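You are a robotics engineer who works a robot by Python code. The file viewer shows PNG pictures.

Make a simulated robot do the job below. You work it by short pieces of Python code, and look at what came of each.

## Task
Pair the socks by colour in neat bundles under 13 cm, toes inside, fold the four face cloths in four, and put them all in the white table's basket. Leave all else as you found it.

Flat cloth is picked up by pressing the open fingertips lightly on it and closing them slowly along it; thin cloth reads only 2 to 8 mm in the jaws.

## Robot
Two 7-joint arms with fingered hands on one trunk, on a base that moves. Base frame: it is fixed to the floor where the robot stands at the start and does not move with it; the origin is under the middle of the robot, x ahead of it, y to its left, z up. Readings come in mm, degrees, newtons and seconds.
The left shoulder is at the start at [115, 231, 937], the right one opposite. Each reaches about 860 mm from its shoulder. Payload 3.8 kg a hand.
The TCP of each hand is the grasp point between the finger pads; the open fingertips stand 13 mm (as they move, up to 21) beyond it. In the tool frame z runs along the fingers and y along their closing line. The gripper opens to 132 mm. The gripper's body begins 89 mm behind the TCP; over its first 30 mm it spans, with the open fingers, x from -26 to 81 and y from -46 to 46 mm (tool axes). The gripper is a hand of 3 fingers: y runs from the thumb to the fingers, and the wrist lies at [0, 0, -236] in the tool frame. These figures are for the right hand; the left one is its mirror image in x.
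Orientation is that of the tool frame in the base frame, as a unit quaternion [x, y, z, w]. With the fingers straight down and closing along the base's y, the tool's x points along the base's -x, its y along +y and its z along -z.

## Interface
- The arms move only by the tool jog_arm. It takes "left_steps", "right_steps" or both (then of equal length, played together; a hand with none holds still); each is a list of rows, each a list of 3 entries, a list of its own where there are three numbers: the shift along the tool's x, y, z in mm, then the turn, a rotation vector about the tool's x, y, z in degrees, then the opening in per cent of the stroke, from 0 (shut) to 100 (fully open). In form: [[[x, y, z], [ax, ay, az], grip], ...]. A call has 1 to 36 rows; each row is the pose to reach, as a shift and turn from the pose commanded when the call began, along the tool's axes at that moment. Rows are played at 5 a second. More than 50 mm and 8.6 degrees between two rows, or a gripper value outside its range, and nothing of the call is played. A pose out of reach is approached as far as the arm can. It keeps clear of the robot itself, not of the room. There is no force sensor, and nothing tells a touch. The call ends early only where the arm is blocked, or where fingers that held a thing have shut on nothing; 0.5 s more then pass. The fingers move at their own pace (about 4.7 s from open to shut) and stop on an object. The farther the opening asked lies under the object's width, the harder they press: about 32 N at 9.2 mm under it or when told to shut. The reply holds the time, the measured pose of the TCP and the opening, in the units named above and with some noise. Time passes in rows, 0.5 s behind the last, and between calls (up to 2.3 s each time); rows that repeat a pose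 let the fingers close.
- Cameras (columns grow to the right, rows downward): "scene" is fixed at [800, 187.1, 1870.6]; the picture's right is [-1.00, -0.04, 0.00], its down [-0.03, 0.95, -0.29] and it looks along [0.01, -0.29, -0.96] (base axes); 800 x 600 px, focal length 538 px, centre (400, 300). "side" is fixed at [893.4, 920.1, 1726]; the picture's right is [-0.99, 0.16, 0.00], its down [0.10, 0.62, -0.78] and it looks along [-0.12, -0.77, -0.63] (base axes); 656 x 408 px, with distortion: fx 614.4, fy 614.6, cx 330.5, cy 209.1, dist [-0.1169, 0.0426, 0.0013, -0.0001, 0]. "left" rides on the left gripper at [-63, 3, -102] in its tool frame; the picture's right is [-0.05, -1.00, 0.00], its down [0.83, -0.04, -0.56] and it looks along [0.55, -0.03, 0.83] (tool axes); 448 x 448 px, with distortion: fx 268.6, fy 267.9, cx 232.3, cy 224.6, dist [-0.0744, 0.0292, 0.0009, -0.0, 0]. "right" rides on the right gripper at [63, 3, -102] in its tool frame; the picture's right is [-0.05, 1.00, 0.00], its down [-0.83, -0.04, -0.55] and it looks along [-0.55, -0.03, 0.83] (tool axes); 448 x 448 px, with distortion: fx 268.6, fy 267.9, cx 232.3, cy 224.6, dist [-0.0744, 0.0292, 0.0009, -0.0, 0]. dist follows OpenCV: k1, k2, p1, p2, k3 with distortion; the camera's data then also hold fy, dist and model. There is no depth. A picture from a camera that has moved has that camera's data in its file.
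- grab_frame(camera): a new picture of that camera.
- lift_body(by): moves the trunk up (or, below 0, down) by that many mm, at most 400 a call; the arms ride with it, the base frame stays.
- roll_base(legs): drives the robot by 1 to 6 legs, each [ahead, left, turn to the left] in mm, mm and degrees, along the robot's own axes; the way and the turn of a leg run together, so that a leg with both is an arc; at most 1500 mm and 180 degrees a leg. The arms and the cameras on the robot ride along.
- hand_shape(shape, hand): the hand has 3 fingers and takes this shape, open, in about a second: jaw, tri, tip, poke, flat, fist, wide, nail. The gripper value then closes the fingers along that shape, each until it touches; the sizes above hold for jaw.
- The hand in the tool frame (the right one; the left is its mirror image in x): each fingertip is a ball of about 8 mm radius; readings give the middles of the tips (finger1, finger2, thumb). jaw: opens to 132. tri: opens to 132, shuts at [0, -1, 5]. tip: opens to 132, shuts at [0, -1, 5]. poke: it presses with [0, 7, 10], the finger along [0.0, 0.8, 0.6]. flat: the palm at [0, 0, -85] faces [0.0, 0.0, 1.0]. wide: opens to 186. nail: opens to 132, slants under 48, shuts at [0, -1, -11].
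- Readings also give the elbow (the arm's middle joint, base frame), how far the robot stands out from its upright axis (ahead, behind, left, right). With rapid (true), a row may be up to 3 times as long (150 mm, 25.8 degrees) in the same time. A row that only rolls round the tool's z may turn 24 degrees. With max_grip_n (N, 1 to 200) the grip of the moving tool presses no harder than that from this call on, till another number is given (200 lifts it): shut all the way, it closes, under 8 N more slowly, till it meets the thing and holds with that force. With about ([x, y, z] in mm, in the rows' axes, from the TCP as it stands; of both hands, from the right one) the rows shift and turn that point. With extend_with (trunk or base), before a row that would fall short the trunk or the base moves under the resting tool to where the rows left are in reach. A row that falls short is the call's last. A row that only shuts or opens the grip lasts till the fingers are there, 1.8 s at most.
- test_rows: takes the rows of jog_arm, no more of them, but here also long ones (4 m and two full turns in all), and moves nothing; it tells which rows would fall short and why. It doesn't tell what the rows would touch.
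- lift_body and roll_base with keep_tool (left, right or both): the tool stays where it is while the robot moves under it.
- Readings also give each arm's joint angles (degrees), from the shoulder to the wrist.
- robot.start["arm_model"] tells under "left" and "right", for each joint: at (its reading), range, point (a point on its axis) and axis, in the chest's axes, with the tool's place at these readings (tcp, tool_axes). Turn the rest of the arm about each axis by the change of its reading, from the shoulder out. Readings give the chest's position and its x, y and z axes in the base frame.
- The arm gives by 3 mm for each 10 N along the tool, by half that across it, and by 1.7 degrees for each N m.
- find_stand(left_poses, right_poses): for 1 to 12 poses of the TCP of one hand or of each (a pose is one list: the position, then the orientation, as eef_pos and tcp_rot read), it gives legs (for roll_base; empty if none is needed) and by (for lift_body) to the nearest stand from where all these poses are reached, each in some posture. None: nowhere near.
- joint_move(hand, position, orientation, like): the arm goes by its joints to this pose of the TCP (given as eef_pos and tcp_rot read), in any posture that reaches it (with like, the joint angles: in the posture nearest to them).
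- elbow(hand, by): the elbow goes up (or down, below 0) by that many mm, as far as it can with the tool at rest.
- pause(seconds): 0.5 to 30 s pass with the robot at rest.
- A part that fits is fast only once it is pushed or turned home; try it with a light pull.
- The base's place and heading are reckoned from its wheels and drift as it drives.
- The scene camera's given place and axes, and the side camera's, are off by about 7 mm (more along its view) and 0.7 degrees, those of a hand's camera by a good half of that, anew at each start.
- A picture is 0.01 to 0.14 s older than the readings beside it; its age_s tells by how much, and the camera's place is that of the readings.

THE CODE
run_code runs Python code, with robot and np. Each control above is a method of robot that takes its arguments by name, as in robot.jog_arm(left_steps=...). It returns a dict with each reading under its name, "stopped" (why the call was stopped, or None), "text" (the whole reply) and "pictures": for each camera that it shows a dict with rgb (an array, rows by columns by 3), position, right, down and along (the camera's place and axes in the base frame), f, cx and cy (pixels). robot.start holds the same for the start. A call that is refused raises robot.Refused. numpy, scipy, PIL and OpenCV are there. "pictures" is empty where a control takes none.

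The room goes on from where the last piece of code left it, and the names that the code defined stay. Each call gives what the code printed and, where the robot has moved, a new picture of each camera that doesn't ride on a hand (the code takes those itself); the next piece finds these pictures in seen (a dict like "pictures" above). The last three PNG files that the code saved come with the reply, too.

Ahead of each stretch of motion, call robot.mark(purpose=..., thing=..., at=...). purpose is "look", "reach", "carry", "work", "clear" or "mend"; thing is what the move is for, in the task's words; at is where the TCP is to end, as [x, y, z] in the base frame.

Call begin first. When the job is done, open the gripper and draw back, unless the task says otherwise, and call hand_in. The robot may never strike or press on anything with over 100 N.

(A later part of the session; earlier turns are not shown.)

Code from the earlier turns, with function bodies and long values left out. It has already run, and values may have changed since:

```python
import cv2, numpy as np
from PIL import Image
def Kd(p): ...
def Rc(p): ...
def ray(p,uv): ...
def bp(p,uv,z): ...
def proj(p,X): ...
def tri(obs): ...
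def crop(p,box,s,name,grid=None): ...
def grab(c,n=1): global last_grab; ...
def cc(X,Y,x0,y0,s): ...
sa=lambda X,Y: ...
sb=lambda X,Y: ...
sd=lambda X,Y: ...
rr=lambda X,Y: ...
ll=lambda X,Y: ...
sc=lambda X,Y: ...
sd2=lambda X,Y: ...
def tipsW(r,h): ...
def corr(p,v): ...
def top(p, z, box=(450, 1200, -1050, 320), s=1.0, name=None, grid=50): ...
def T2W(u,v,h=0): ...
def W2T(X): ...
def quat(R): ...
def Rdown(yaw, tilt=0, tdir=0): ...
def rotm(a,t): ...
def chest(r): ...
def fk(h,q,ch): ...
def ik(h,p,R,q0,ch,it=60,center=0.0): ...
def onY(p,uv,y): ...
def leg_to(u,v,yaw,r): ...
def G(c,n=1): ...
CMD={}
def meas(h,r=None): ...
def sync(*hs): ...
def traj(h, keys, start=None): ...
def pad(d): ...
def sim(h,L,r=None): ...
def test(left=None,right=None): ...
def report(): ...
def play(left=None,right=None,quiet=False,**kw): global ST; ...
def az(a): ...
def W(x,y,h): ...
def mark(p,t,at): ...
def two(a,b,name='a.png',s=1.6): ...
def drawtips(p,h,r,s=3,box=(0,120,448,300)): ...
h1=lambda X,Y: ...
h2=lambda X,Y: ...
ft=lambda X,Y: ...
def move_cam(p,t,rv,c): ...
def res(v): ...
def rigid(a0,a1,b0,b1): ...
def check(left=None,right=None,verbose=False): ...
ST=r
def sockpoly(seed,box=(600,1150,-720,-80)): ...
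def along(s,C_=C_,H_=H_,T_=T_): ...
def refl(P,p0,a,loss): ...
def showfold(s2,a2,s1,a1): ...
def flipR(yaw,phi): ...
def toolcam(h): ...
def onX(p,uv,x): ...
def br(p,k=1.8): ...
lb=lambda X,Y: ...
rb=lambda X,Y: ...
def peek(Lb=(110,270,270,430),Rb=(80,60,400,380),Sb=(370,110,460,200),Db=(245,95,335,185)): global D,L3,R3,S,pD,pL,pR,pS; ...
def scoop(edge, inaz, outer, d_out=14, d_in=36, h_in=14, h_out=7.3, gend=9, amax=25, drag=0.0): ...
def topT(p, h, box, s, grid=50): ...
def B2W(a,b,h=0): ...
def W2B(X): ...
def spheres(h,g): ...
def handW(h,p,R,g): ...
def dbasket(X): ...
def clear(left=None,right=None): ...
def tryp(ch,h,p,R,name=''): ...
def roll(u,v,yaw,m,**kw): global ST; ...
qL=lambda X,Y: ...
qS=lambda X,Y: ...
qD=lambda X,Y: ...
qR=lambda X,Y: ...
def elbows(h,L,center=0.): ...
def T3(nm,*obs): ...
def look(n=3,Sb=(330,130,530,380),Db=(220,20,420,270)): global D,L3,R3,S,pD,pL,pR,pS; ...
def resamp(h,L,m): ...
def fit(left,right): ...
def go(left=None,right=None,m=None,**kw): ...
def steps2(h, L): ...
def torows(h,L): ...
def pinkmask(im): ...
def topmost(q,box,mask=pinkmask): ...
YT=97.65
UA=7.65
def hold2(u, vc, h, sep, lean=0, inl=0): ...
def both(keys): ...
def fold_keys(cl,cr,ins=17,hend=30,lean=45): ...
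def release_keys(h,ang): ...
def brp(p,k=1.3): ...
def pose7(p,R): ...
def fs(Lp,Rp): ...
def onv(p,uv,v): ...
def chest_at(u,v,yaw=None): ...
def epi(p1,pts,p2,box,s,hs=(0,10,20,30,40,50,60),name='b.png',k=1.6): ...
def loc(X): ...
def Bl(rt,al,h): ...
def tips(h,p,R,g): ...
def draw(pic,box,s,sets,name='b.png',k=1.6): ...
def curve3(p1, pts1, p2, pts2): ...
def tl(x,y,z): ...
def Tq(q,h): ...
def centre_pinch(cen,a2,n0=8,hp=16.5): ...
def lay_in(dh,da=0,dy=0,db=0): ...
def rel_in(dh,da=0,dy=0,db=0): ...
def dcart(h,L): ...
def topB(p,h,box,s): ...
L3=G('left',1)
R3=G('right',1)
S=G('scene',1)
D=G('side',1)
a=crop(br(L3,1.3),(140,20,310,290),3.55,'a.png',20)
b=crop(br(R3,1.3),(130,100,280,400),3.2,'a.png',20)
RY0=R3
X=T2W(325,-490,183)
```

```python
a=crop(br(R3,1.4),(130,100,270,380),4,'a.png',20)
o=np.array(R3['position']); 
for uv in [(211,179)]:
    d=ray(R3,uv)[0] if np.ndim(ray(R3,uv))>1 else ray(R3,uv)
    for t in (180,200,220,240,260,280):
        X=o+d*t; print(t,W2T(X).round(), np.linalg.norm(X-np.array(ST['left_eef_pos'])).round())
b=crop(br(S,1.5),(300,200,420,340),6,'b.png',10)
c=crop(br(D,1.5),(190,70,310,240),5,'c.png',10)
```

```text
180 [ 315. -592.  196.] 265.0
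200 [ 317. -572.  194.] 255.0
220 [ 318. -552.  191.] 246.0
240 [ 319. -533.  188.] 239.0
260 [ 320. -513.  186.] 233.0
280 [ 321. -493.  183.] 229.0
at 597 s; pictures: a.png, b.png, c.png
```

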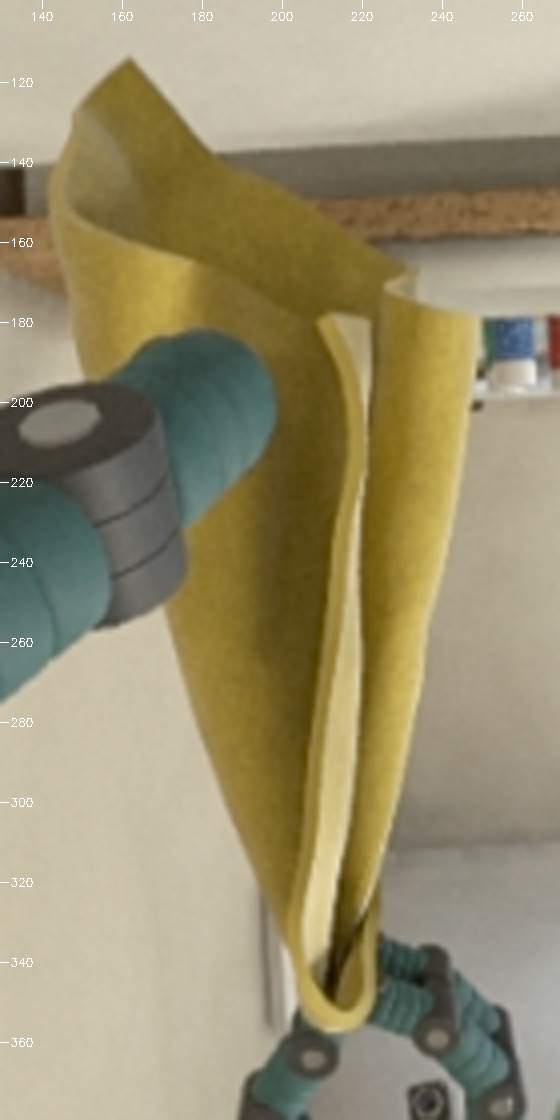

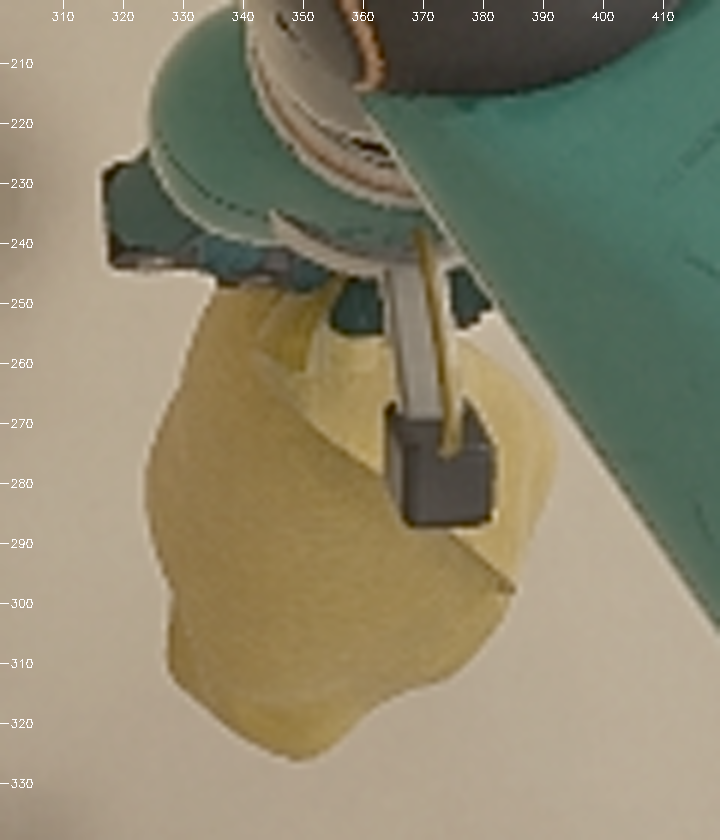

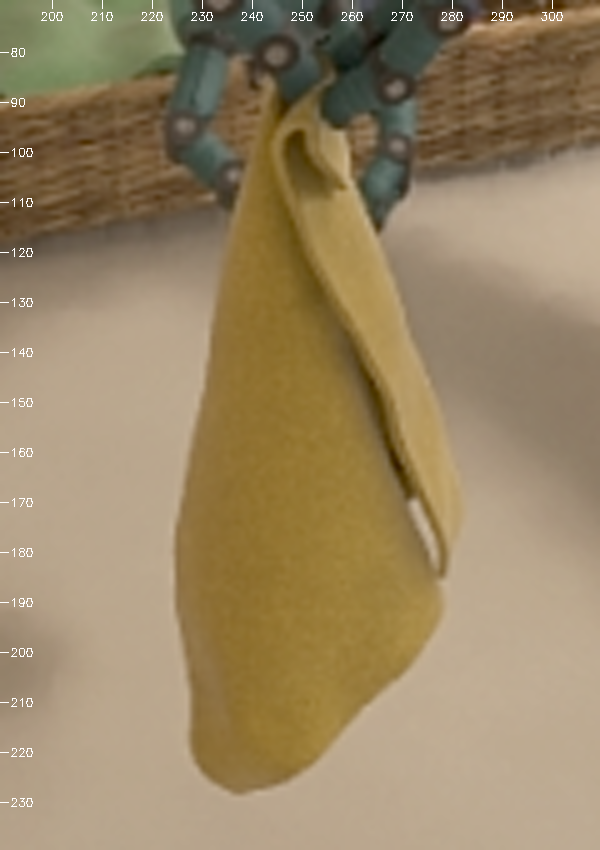

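```python
Rt=traj('right',[(5,T2W(316,-570,200),Rdown(100,68,100),30)])
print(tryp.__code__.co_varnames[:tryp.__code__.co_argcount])
go(None,Rt,('reach','yellow face cloth, second corner'))
look(3,Sb=(300,170,460,340),Db=(190,50,330,240))
RY1=R3
a=crop(br(R3,1.4),(130,80,320,380),3.5,'c.png',20)
print(ST['right_joint angles'])
```

```text
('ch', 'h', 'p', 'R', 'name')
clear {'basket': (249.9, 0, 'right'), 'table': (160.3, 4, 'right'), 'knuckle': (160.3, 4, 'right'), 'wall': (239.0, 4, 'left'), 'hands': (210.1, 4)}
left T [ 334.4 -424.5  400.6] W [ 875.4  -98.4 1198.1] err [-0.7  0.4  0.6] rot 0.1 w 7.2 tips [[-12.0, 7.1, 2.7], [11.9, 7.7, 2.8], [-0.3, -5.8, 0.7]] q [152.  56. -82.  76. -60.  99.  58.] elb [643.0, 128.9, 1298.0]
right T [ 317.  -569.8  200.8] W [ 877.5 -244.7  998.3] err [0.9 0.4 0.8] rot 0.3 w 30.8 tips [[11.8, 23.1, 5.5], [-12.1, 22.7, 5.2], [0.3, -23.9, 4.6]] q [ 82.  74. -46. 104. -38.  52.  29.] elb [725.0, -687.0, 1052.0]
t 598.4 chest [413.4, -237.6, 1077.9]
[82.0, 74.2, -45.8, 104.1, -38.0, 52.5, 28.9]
at 598 s; pictures: scene, side, a.png, b.png, c.png
```

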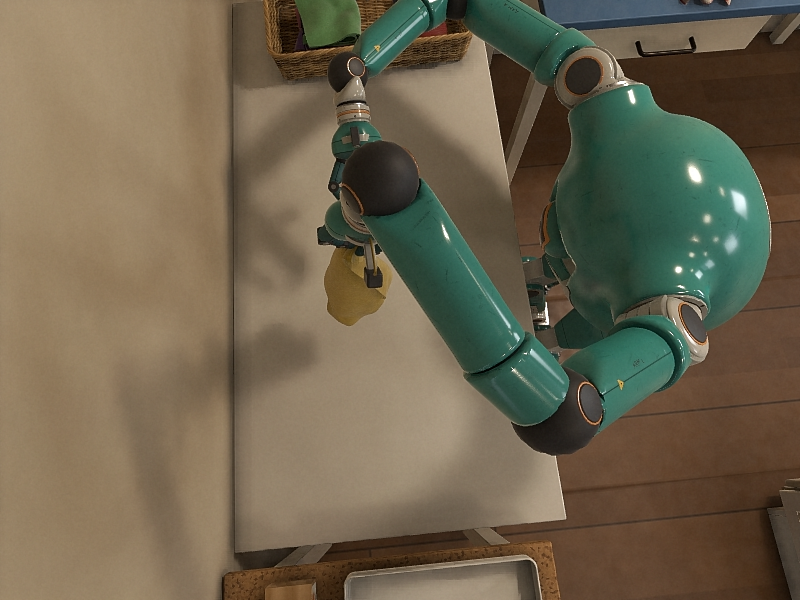

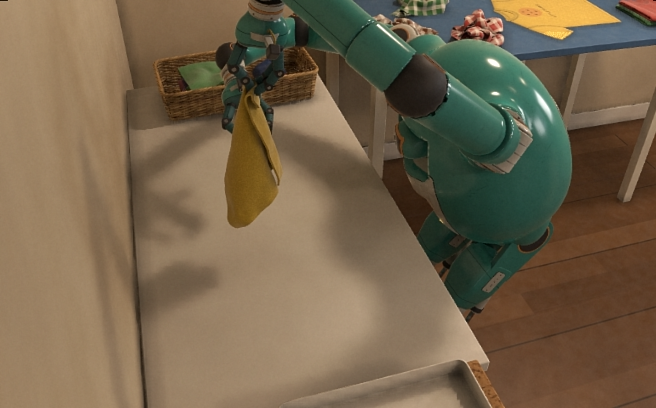

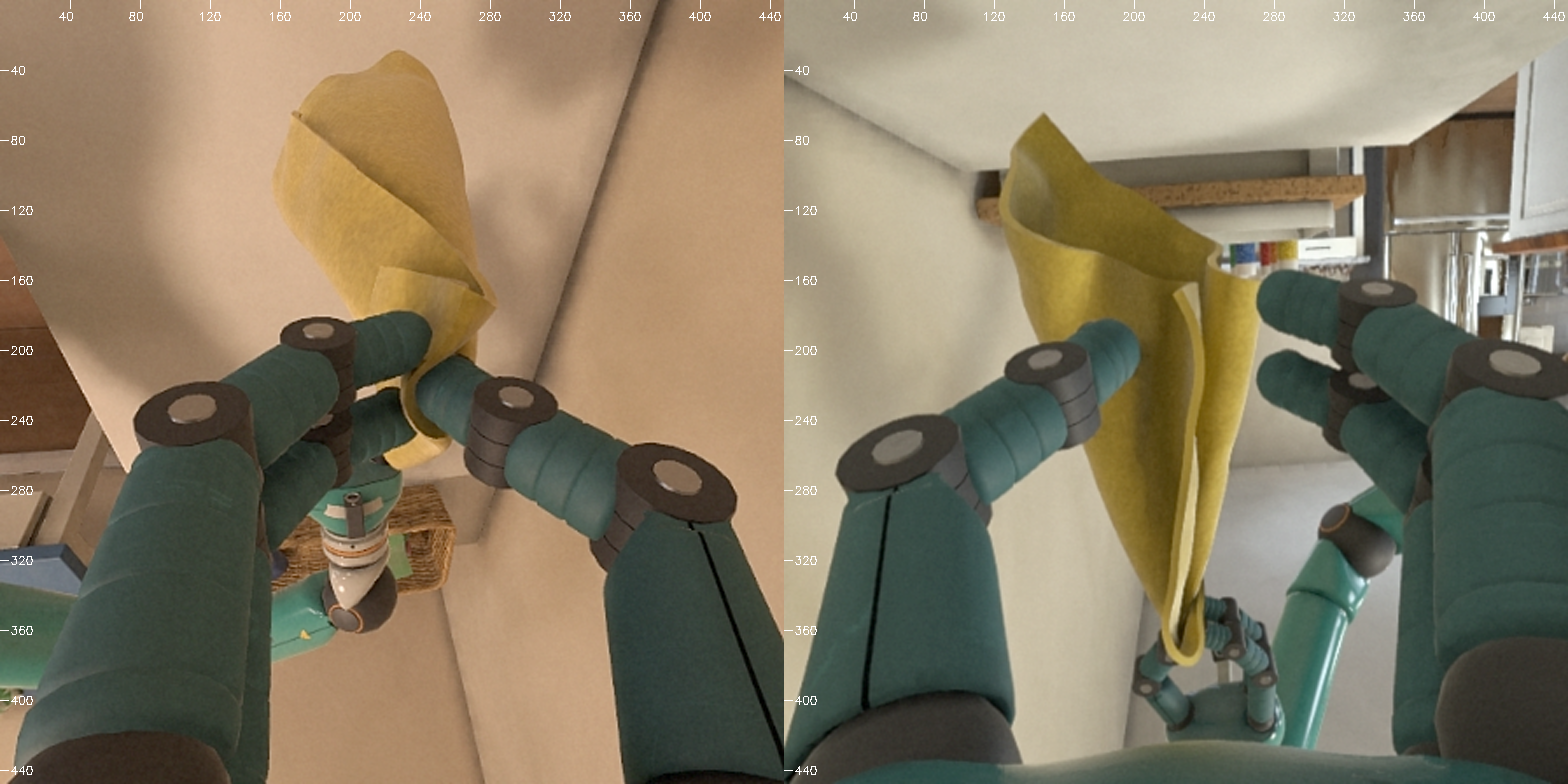

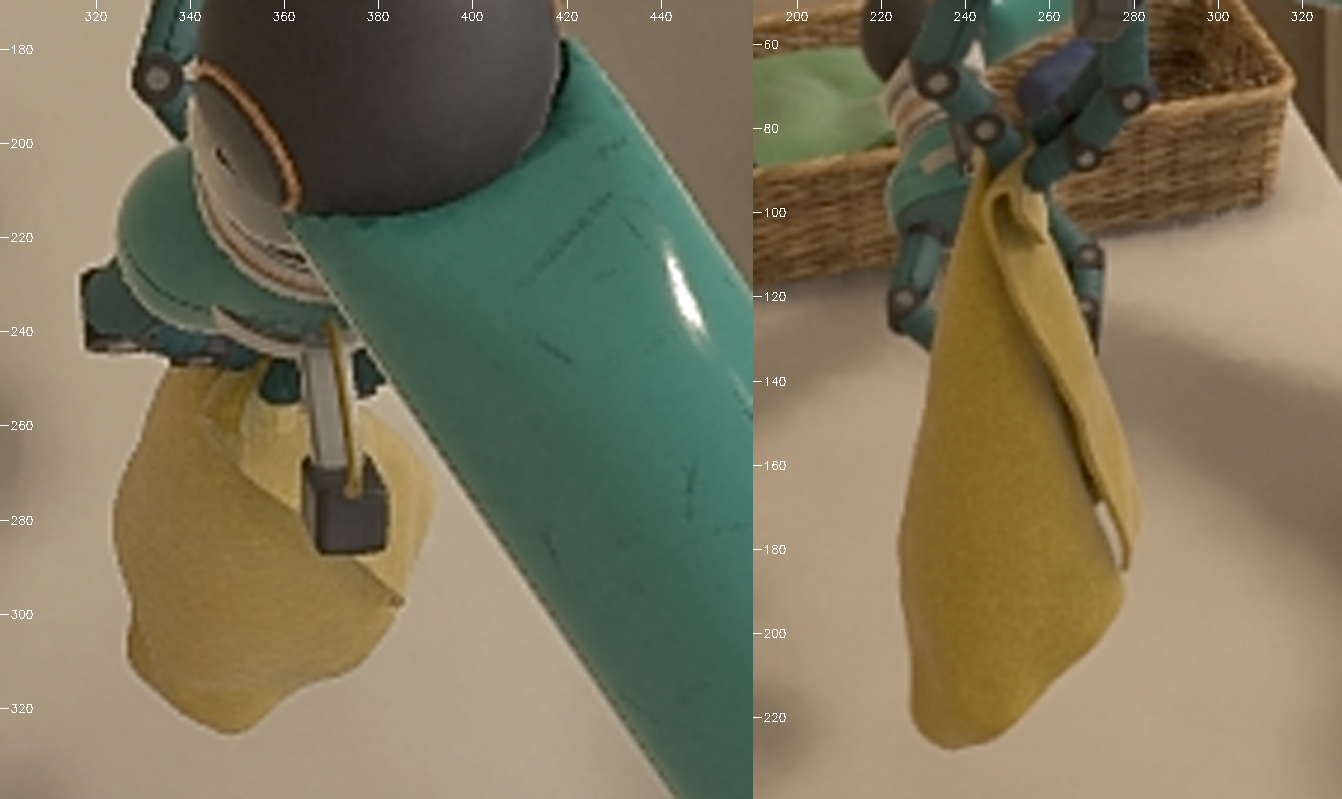

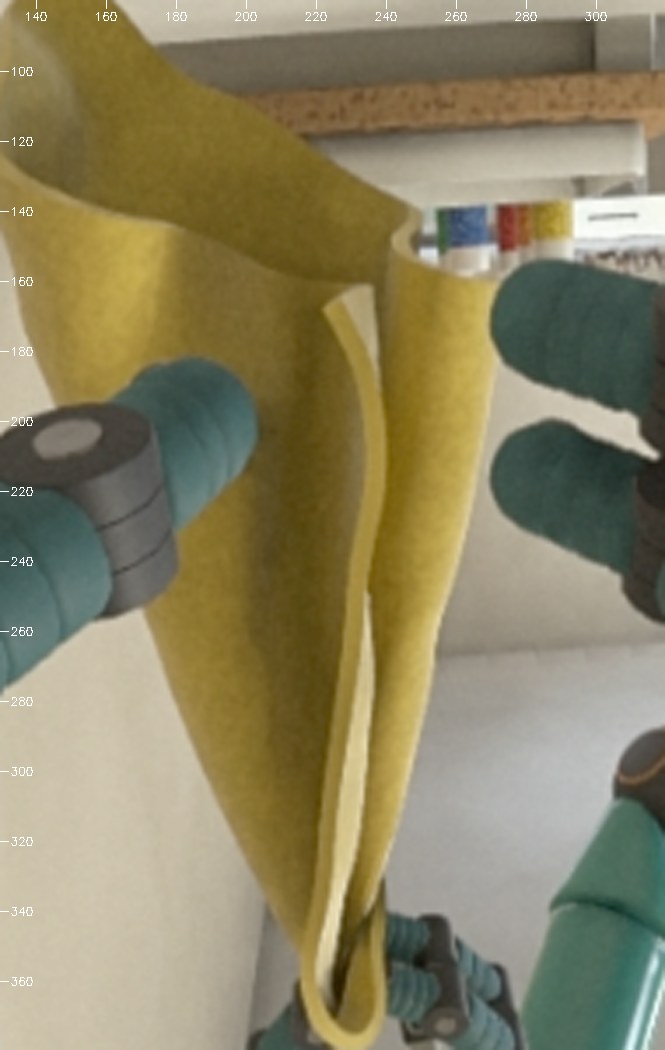

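```python
Y2=T3('Y2',(RY0,(210.7,179)),(RY1,(223.8,165.3))); print(W2T(Y2).round(1), np.linalg.norm(Y2-np.array(ST['left_eef_pos'])))
X=T3('bend',(RY0,(222,179.5)),(RY1,(236,161.5))); print(W2T(X).round(1))
X=T3('nearfold',(RY0,(226,171)),(RY1,(243,148))); print(W2T(X).round(1))
X=T3('nearfold2',(RY0,(248,179)),(RY1,(271,161))); print(W2T(X).round(1))
X=T3('bottom',(RY0,(161.5,114)),(RY1,(148,64.5))); print(W2T(X).round(1))
X=T3('top',(RY0,(213,357)),(RY1,(228,380))); print(W2T(X).round(1))
X=T3('farfold',(RY0,(143,147)),(RY1,(125,115))); print(W2T(X).round(1))
a=crop(br(RY1,1.6),(195,130,285,230),9,'a.png',10)
a=crop(br(RY0,1.6),(185,145,265,235),10,'b.png',10)
```

```text
Y2 [ 872. -167.] h 183 [0.6, 0.6]
[ 322.1 -492.3  183.1] 228.1504565289917
bend [ 857. -134.] h 180 [1.0, 1.0]
[ 311.6 -457.8  180. ]
nearfold [ 851. -131.] h 169 [0.2, 0.2]
[ 305.7 -453.9  169.3]
nearfold2 [ 827. -135.] h 181 [1.3, 1.3]
[ 281.3 -454.2  180.8]
bottom [ 918. -174.] h 118 [0.3, 0.3]
[ 366.1 -505.5  117.7]
top [ 879. -148.] h 382 [0.3, 0.3]
[ 331.5 -474.4  381.9]
farfold [ 944. -133.] h 139 [0.1, 0.1]
[ 397.5 -467.8  139.3]
at 598 s; pictures: a.png, b.png
```

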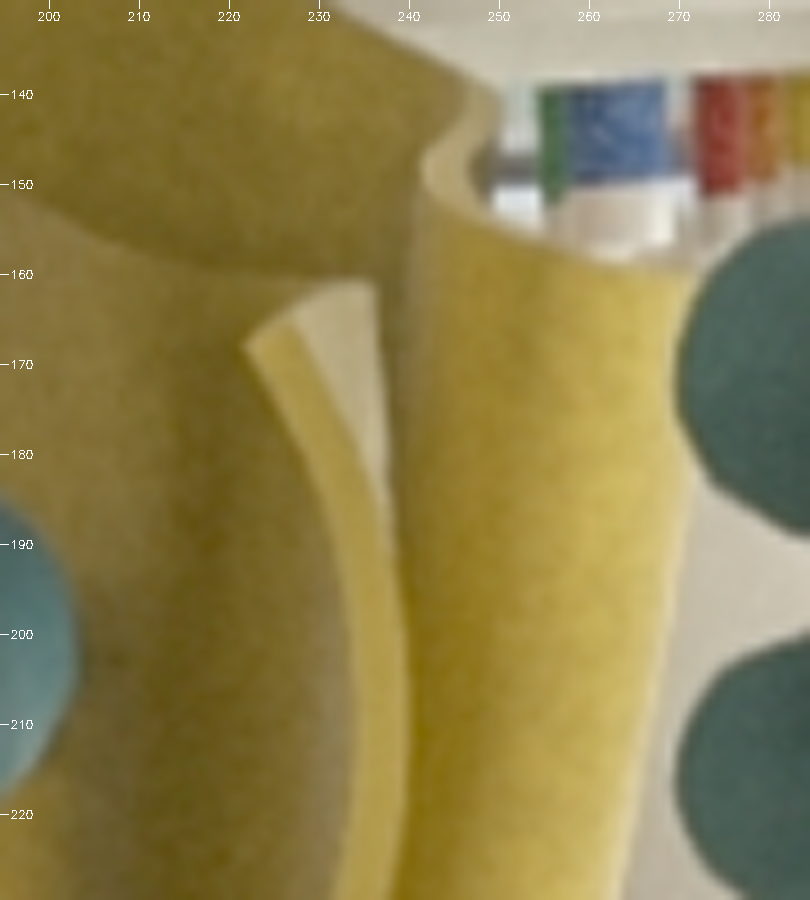

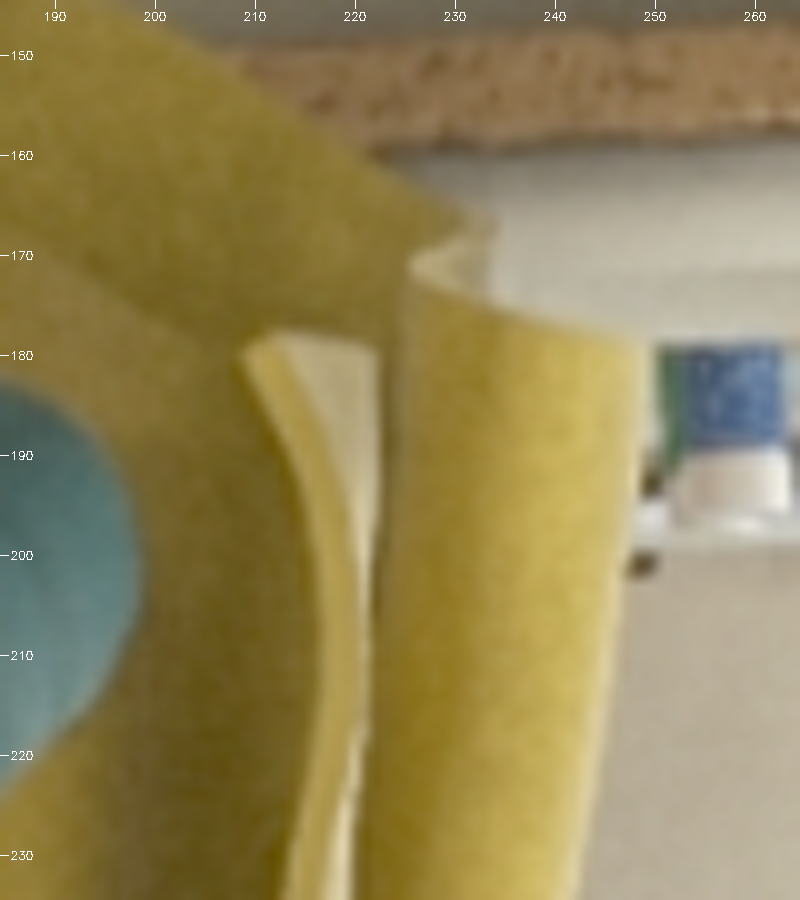

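```python
Y2=T3('Y2',(RY0,(210.5,178.7)),(RY1,(224,166.3))); print(W2T(Y2).round(1))
Rg=Rdown(108,72,108)
P=T2W(317.0,-473,200.5)
tcp=P-Rg[:,2]*5
print(W2T(tcp), Rg.T@(Y2-tcp))
Rt=traj('right',[(3,tcp-Rg[:,2]*36+np.array([0,0,-9]),Rg,28),(4,tcp,Rg,26)])
go(None,Rt,('reach','yellow face cloth, second corner'))
look(3,Sb=(300,170,460,340),Db=(190,50,330,240))
RY2=R3
im=crop(br(R3,1.4),(130,80,320,380),3.5,'c.png',20)
print(proj(R3,Y2))
```

```text
Y2 [ 873. -175.] h 184 [0.6, 0.6]
[ 321.9 -500.   183.9]
[ 317.9 -477.7  202. ] [ 24.3   0.  -15.9]
clear {'basket': (265.8, 0, 'right'), 'table': (153.6, 6, 'right'), 'knuckle': (153.6, 6, 'right'), 'wall': (208.7, 3, 'right'), 'hands': (161.5, 6)}
left T [ 334.6 -424.5  400.5] W [ 875.6  -98.4 1198. ] err [-0.5  0.4  0.5] rot 0.1 w 7.2 tips [[-12.0, 7.1, 2.7], [11.9, 7.7, 2.8], [-0.3, -5.8, 0.7]] q [152.  56. -82.  76. -60.  99.  58.] elb [643.0, 128.9, 1298.0]
right T [ 318.4 -477.9  202.4] W [ 866.7 -153.5  999.9] err [ 0.6 -0.2  0.4] rot 0.3 w 25.6 tips [[12.5, 20.9, 4.7], [-12.3, 21.3, 5.2], [0.2, -22.2, 2.9]] q [ 88.  58. -50.  96. -41.  53.  28.] elb [773.0, -612.8, 1025.1]
t 600.2 chest [413.5, -237.6, 1077.9]
[237.  163.5]
at 601 s; pictures: scene, side, a.png, b.png, c.png
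```

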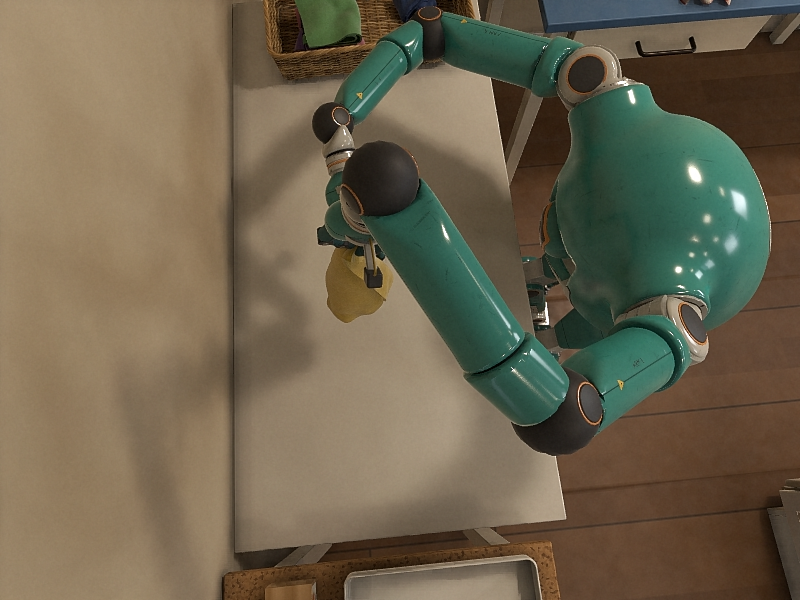

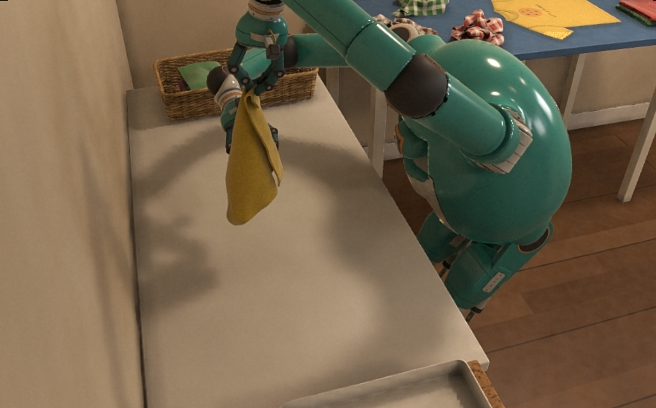

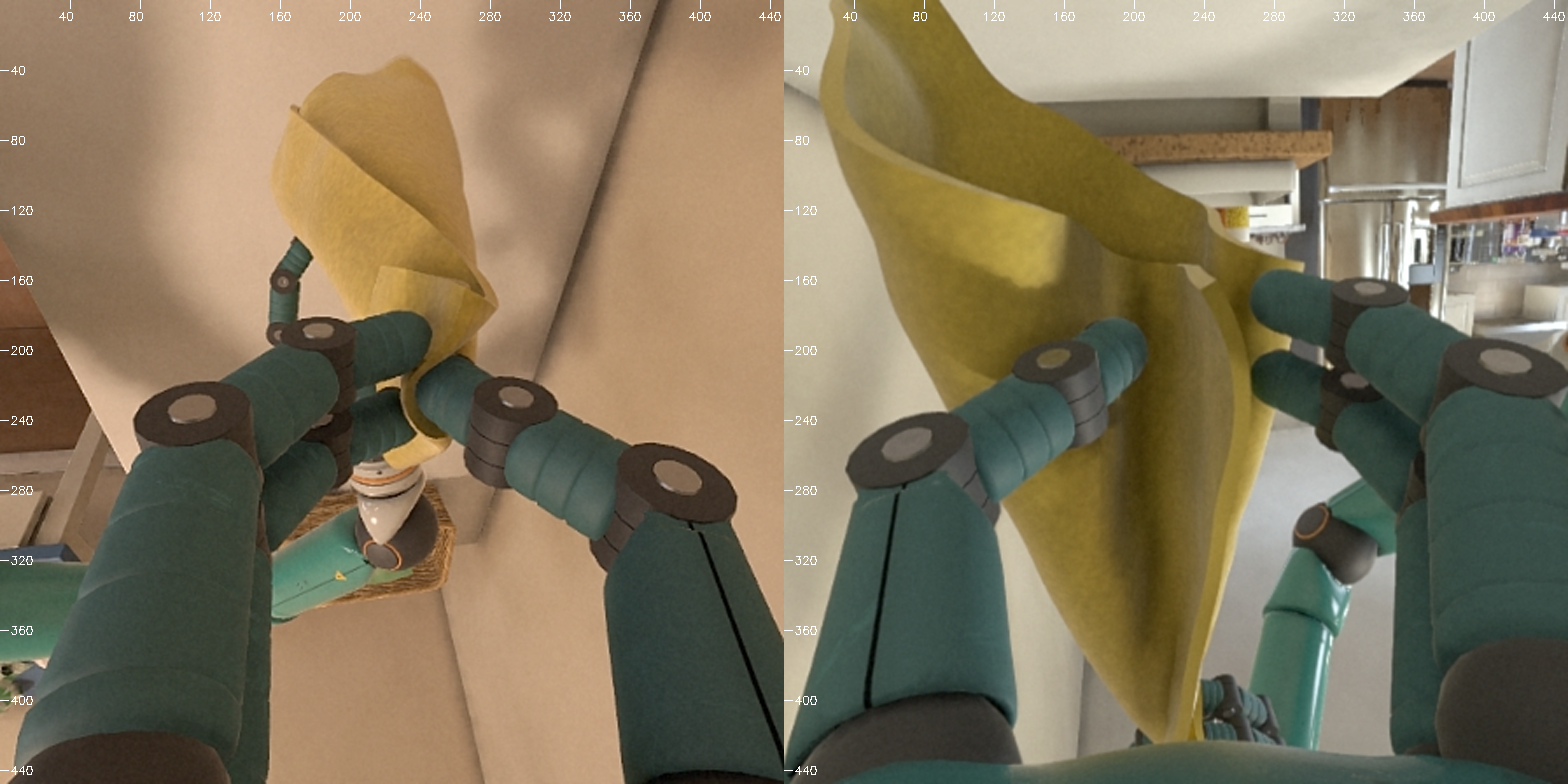

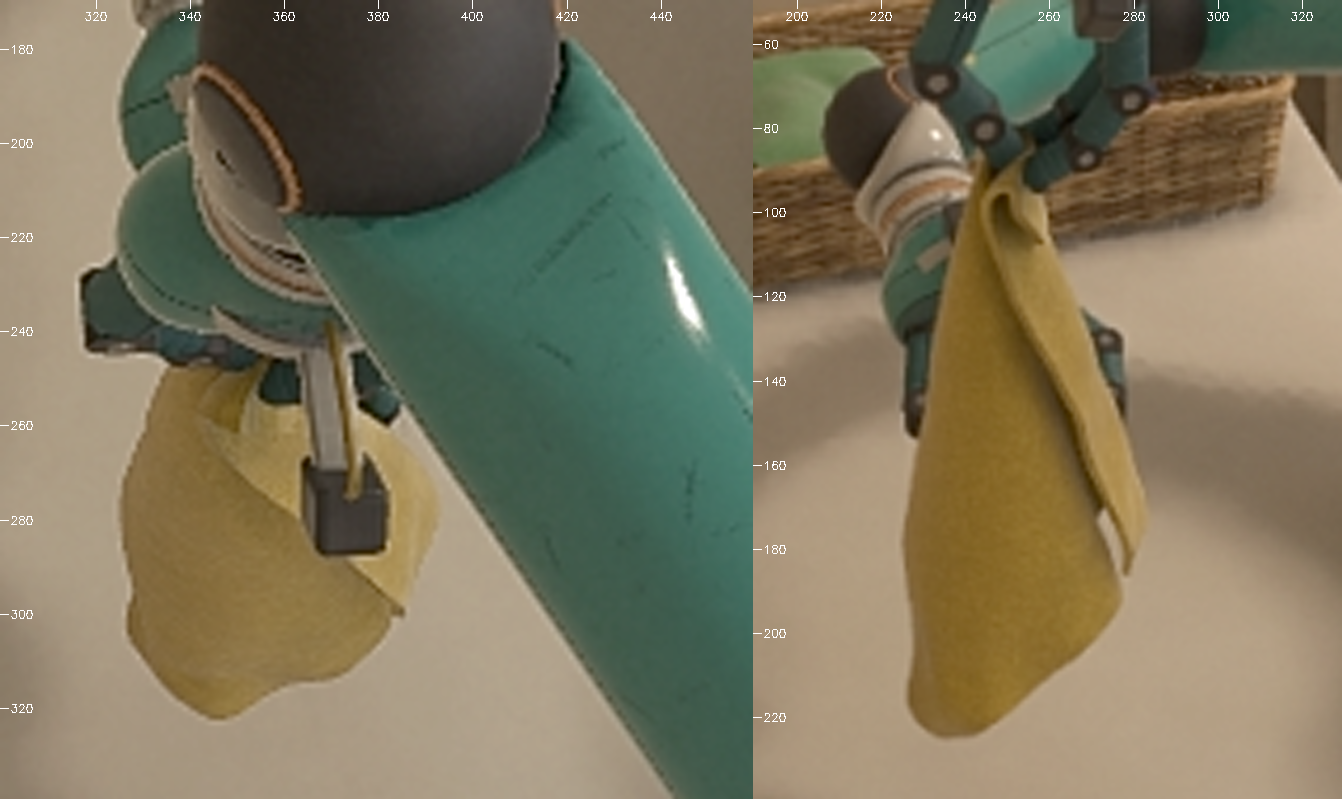

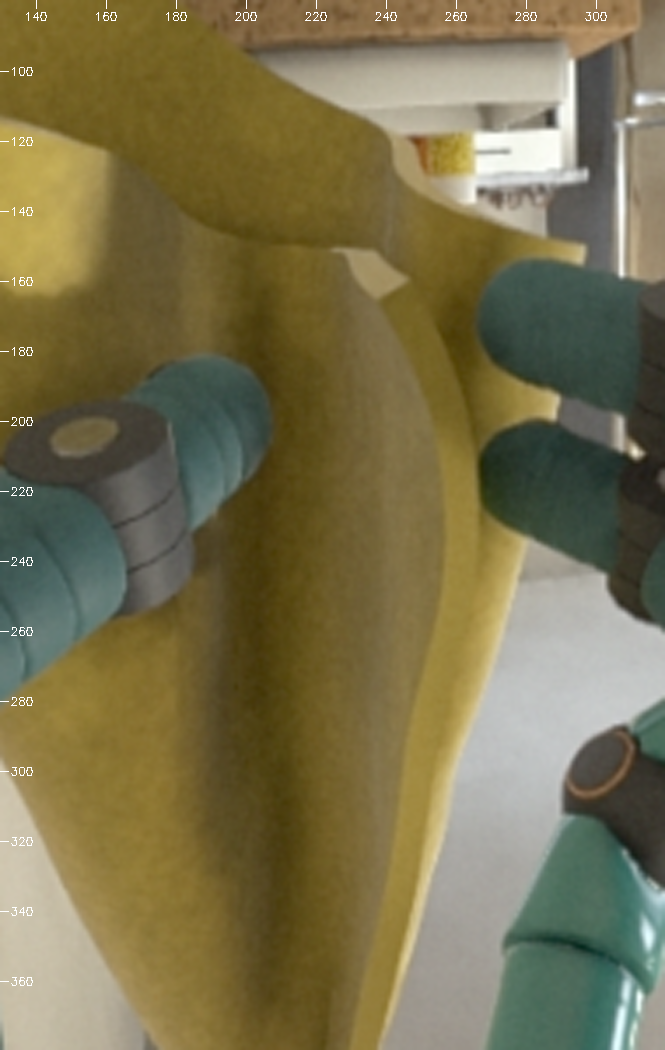

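```python
p,R=CMD['right']
for nm,obs in (('Y2',[(RY0,(210.5,178.7)),(RY1,(224,166.3)),(RY2,(241.5,162))]),('Y2b',[(RY1,(224,166.3)),(RY2,(241.5,162))]),('nearfold',[(RY1,(243,148)),(RY2,(243,125))]),('nf2',[(RY1,(271,160)),(RY2,(296,150))])):
    X=T3(nm,*obs); print(W2T(X).round(1),(R.T@(X-p)).round(1))
a=crop(br(RY2,1.8),(200,110,310,240),8,'a.png',10)
```

```text
Y2 [ 873. -179.] h 184 [0.5, 1.0, 0.8]
[ 321.5 -503.8  183.8] [ 25.5   1.1 -19.4]
Y2b [ 875. -184.] h 184 [0.6, 0.6]
[ 322.2 -508.9  183.6] [ 27.3   1.3 -24.3]
nearfold [ 846. -107.] h 167 [1.0, 1.0]
[ 304.3 -429.6  166.7] [18.2  4.7 58.3]
nf2 [ 829. -139.] h 181 [0.3, 0.3]
[ 283.1 -458.4  181.1] [12.1 30.7 30.5]
at 601 s; pictures: a.png
```

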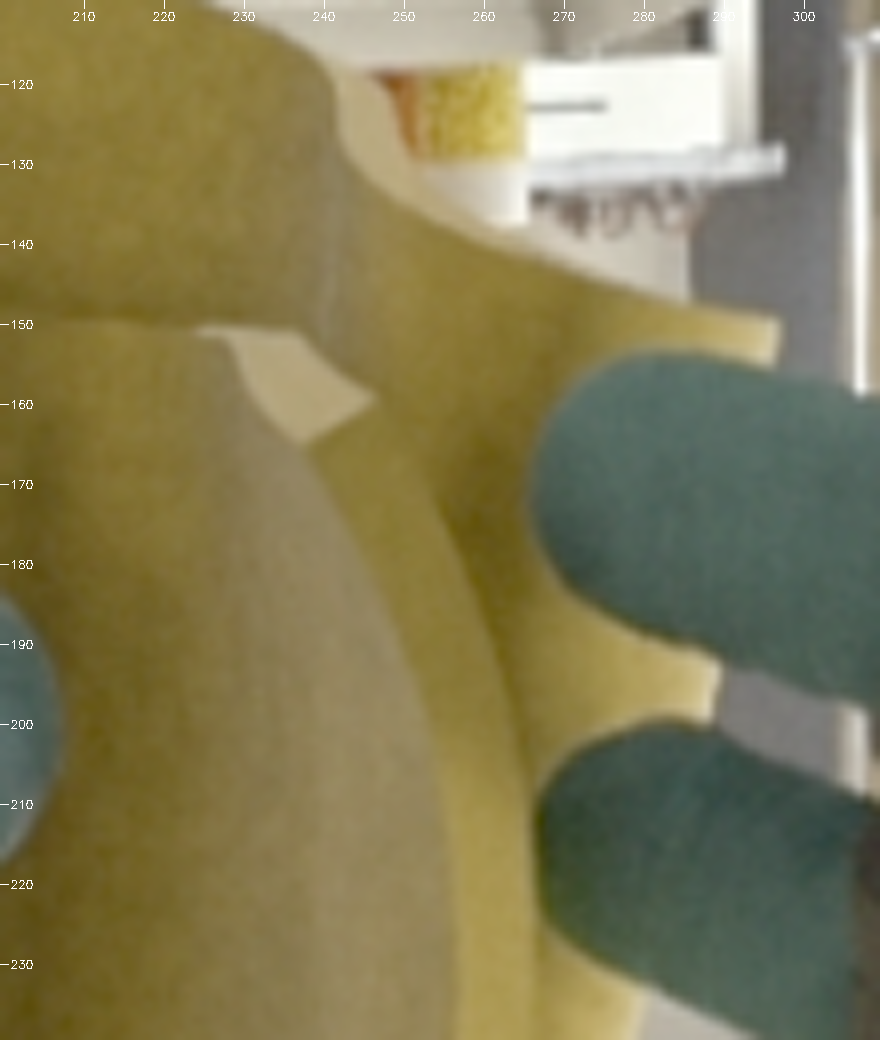

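```python
p,R=CMD['right']
Rt=[(p,R,float(g)) for g in (21,16,11,6,1,0,0)]
go(None,Rt,('reach','yellow face cloth, second corner'))
print(ST['right_width'])
RY3=G('right',2)
a=crop(br(RY3,1.6),(120,80,340,320),4,'a.png',20)
```

```text
clear {'basket': (322.4, 6, 'right'), 'table': (153.6, 0, 'right'), 'knuckle': (153.6, 0, 'right'), 'wall': (214.8, 0, 'right'), 'hands': (161.5, 6)}
left T [ 334.6 -424.4  400.5] W [ 875.6  -98.3 1198. ] err [-0.5  0.5  0.5] rot 0.1 w 7.2 tips [[-12.0, 7.1, 2.7], [11.9, 7.7, 2.8], [-0.3, -5.8, 0.7]] q [152.  56. -82.  76. -60.  99.  58.] elb [643.0, 128.9, 1298.0]
right T [ 318.5 -477.9  202.4] W [ 866.8 -153.4  999.9] err [ 0.7 -0.1  0.4] rot 0.3 w 5.6 tips [[12.0, 8.6, 4.2], [-12.0, 8.0, 3.8], [0.5, -5.8, 1.6]] q [ 88.  58. -50.  96. -41.  53.  28.] elb [773.0, -612.8, 1025.1]
t 603.5 chest [413.5, -237.6, 1077.9]
5.6
at 604 s; pictures: scene, side, a.png
```

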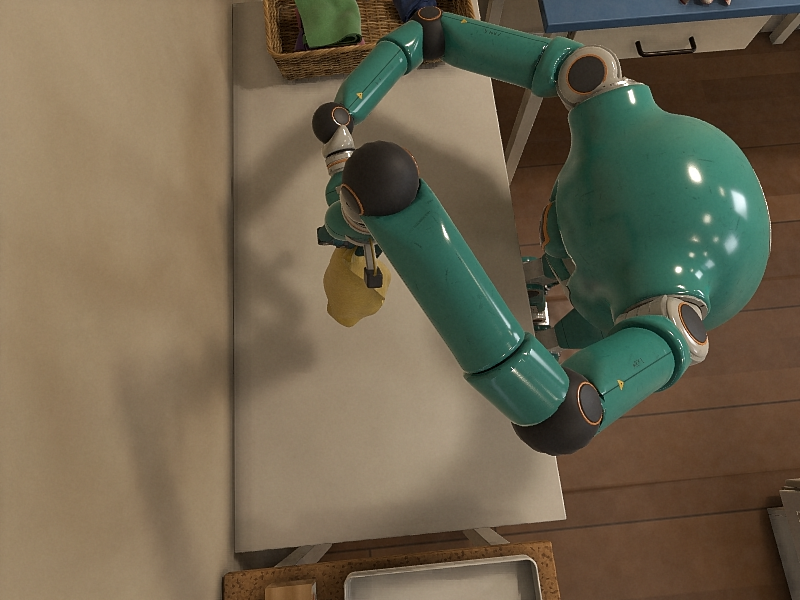

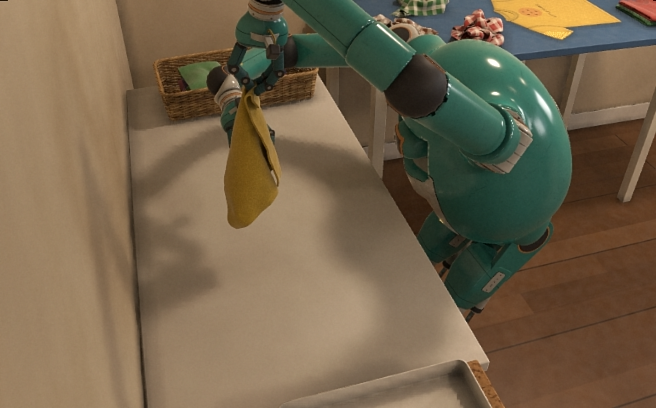

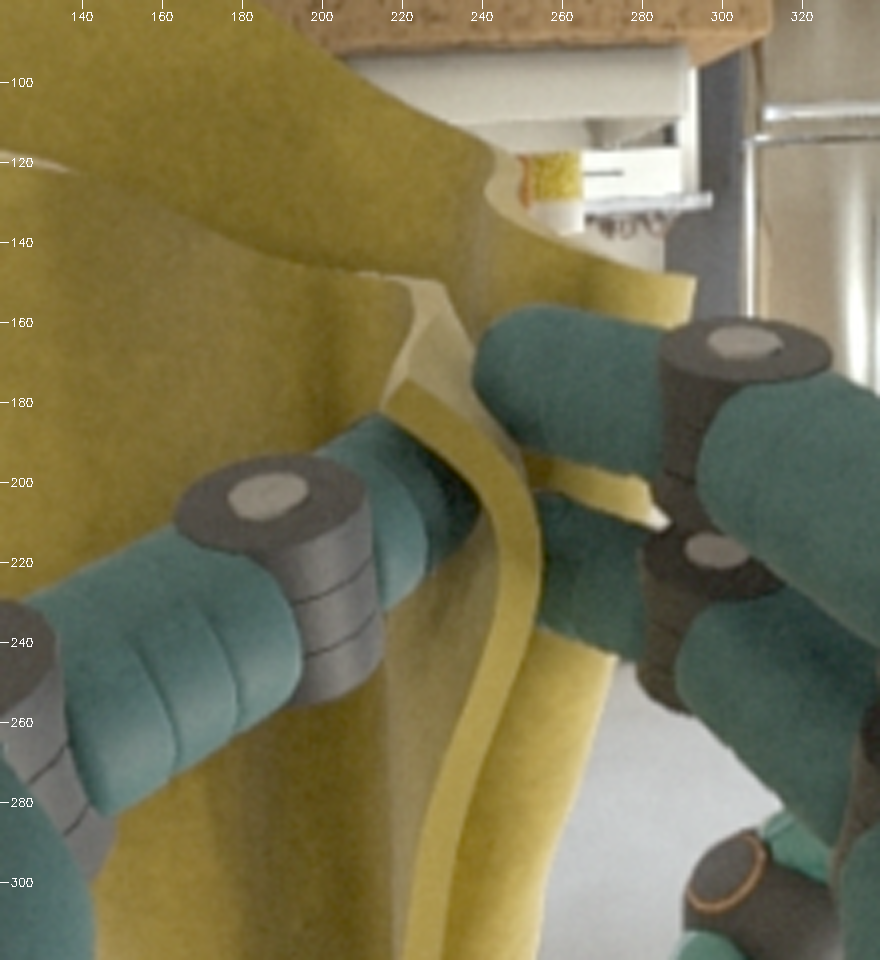

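```python
Lt=traj('left',[(6,T2W(314,-420,378),Rdown(YT,10,-15),0),(6,T2W(292,-416,320),Rdown(YT,12,UA),0)])
Rt=traj('right',[(6,T2W(306,-580,270),Rdown(103,40,95),0),(6,T2W(292,-642,332),Rdown(YT,12,UA),0)])
print([round(float(np.linalg.norm(a[0]-b[0]))) for a,b in zip(Lt,Rt)])
go(Lt,Rt,('work','yellow face cloth, spread it'))
look(3,Sb=(300,100,480,340),Db=(170,40,350,260))
```

```text
[200, 194, 190, 189, 191, 193, 195, 199, 205, 213, 221, 226]
clear {'basket': (333.1, 0, 'right'), 'table': (172.8, 0, 'right'), 'knuckle': (172.8, 0, 'right'), 'wall': (223.4, 0, 'right'), 'hands': (112.3, 11)}
left T [ 291.6 -416.   320.7] W [ 831.9  -95.7 1118.2] err [-0.4 -0.1  0.7] rot 0.4 w 7.2 tips [[-12.0, 7.1, 2.7], [11.9, 7.7, 2.8], [-0.3, -5.8, 0.7]] q [151.  61. -87.  99. -64.  94.  71.] elb [634.0, 152.0, 1291.8]
right T [ 293.  -642.1  333.2] W [ 863.4 -319.6 1130.7] err [1.  0.  1.2] rot 0.3 w 4.8 tips [[11.9, 8.1, 3.4], [-12.1, 6.7, 4.3], [0.5, -5.8, 1.6]] q [140.  67. -71. 101. -69. 104.  68.] elb [739.0, -594.1, 1251.9]
t 606.8 chest [413.0, -237.7, 1079.8]
at 608 s; pictures: scene, side, a.png, b.png
```

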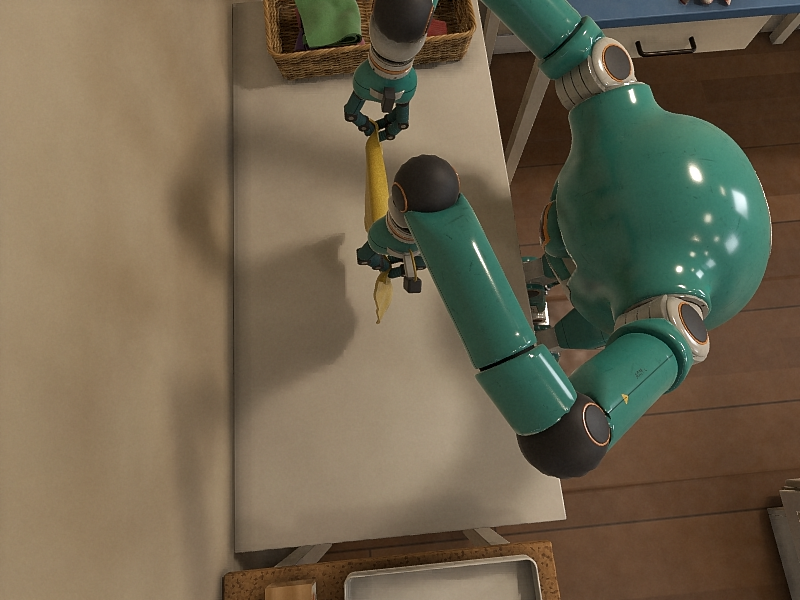

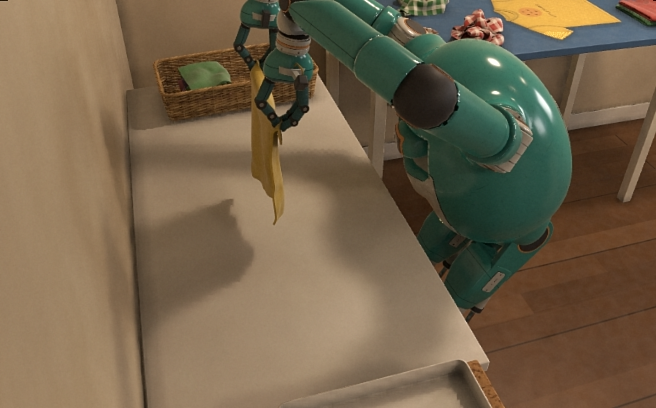

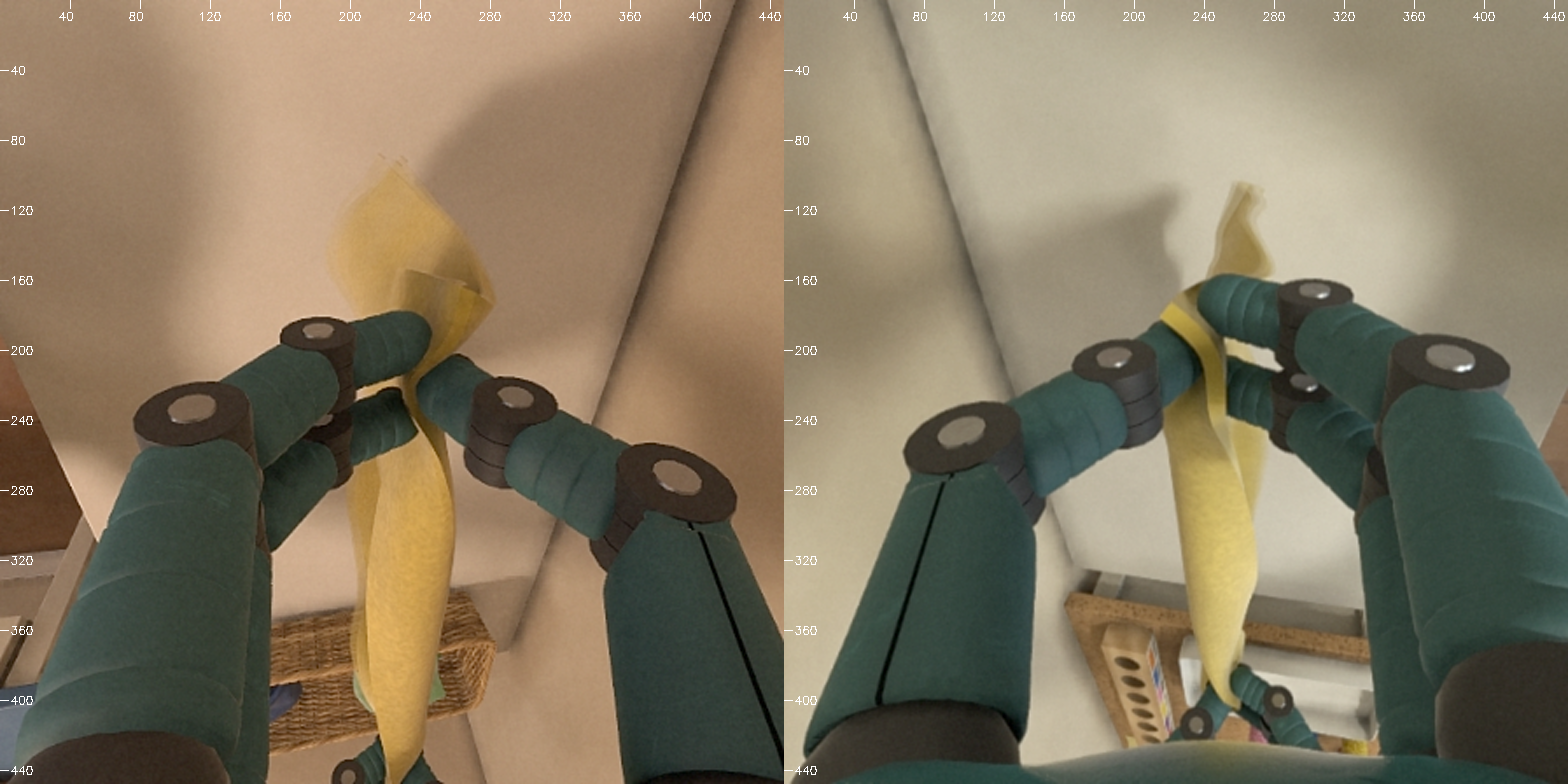

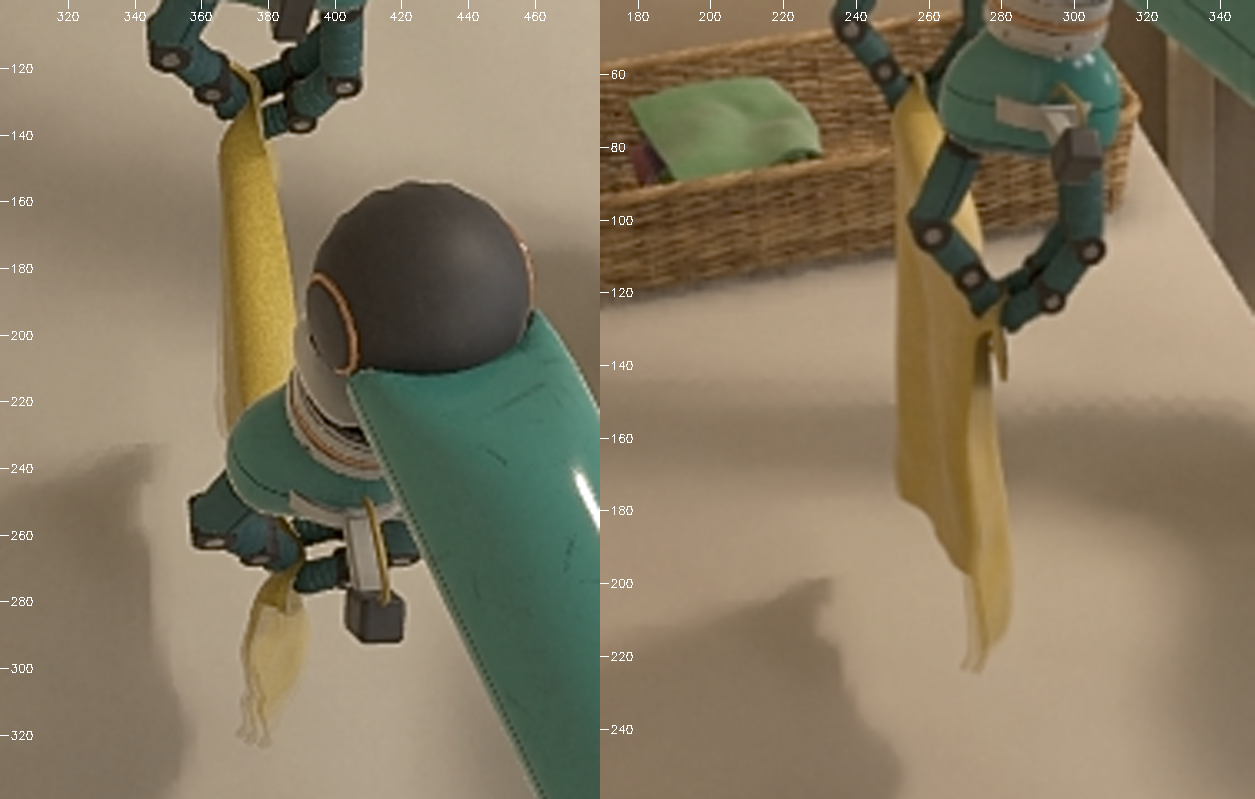

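```python
look(1,Sb=(330,100,440,340),Db=(220,50,330,250))
a=crop(br(L3,1.4),(160,70,320,448),2.6,'c.png',20); b=crop(br(R3,1.4),(180,70,340,448),2.6,'c.png',20); Image.fromarray(np.hstack([a,b])).save('c.png')
print(ST['time_s'])
```

```text
606.8
at 609 s; pictures: a.png, b.png, c.png
```

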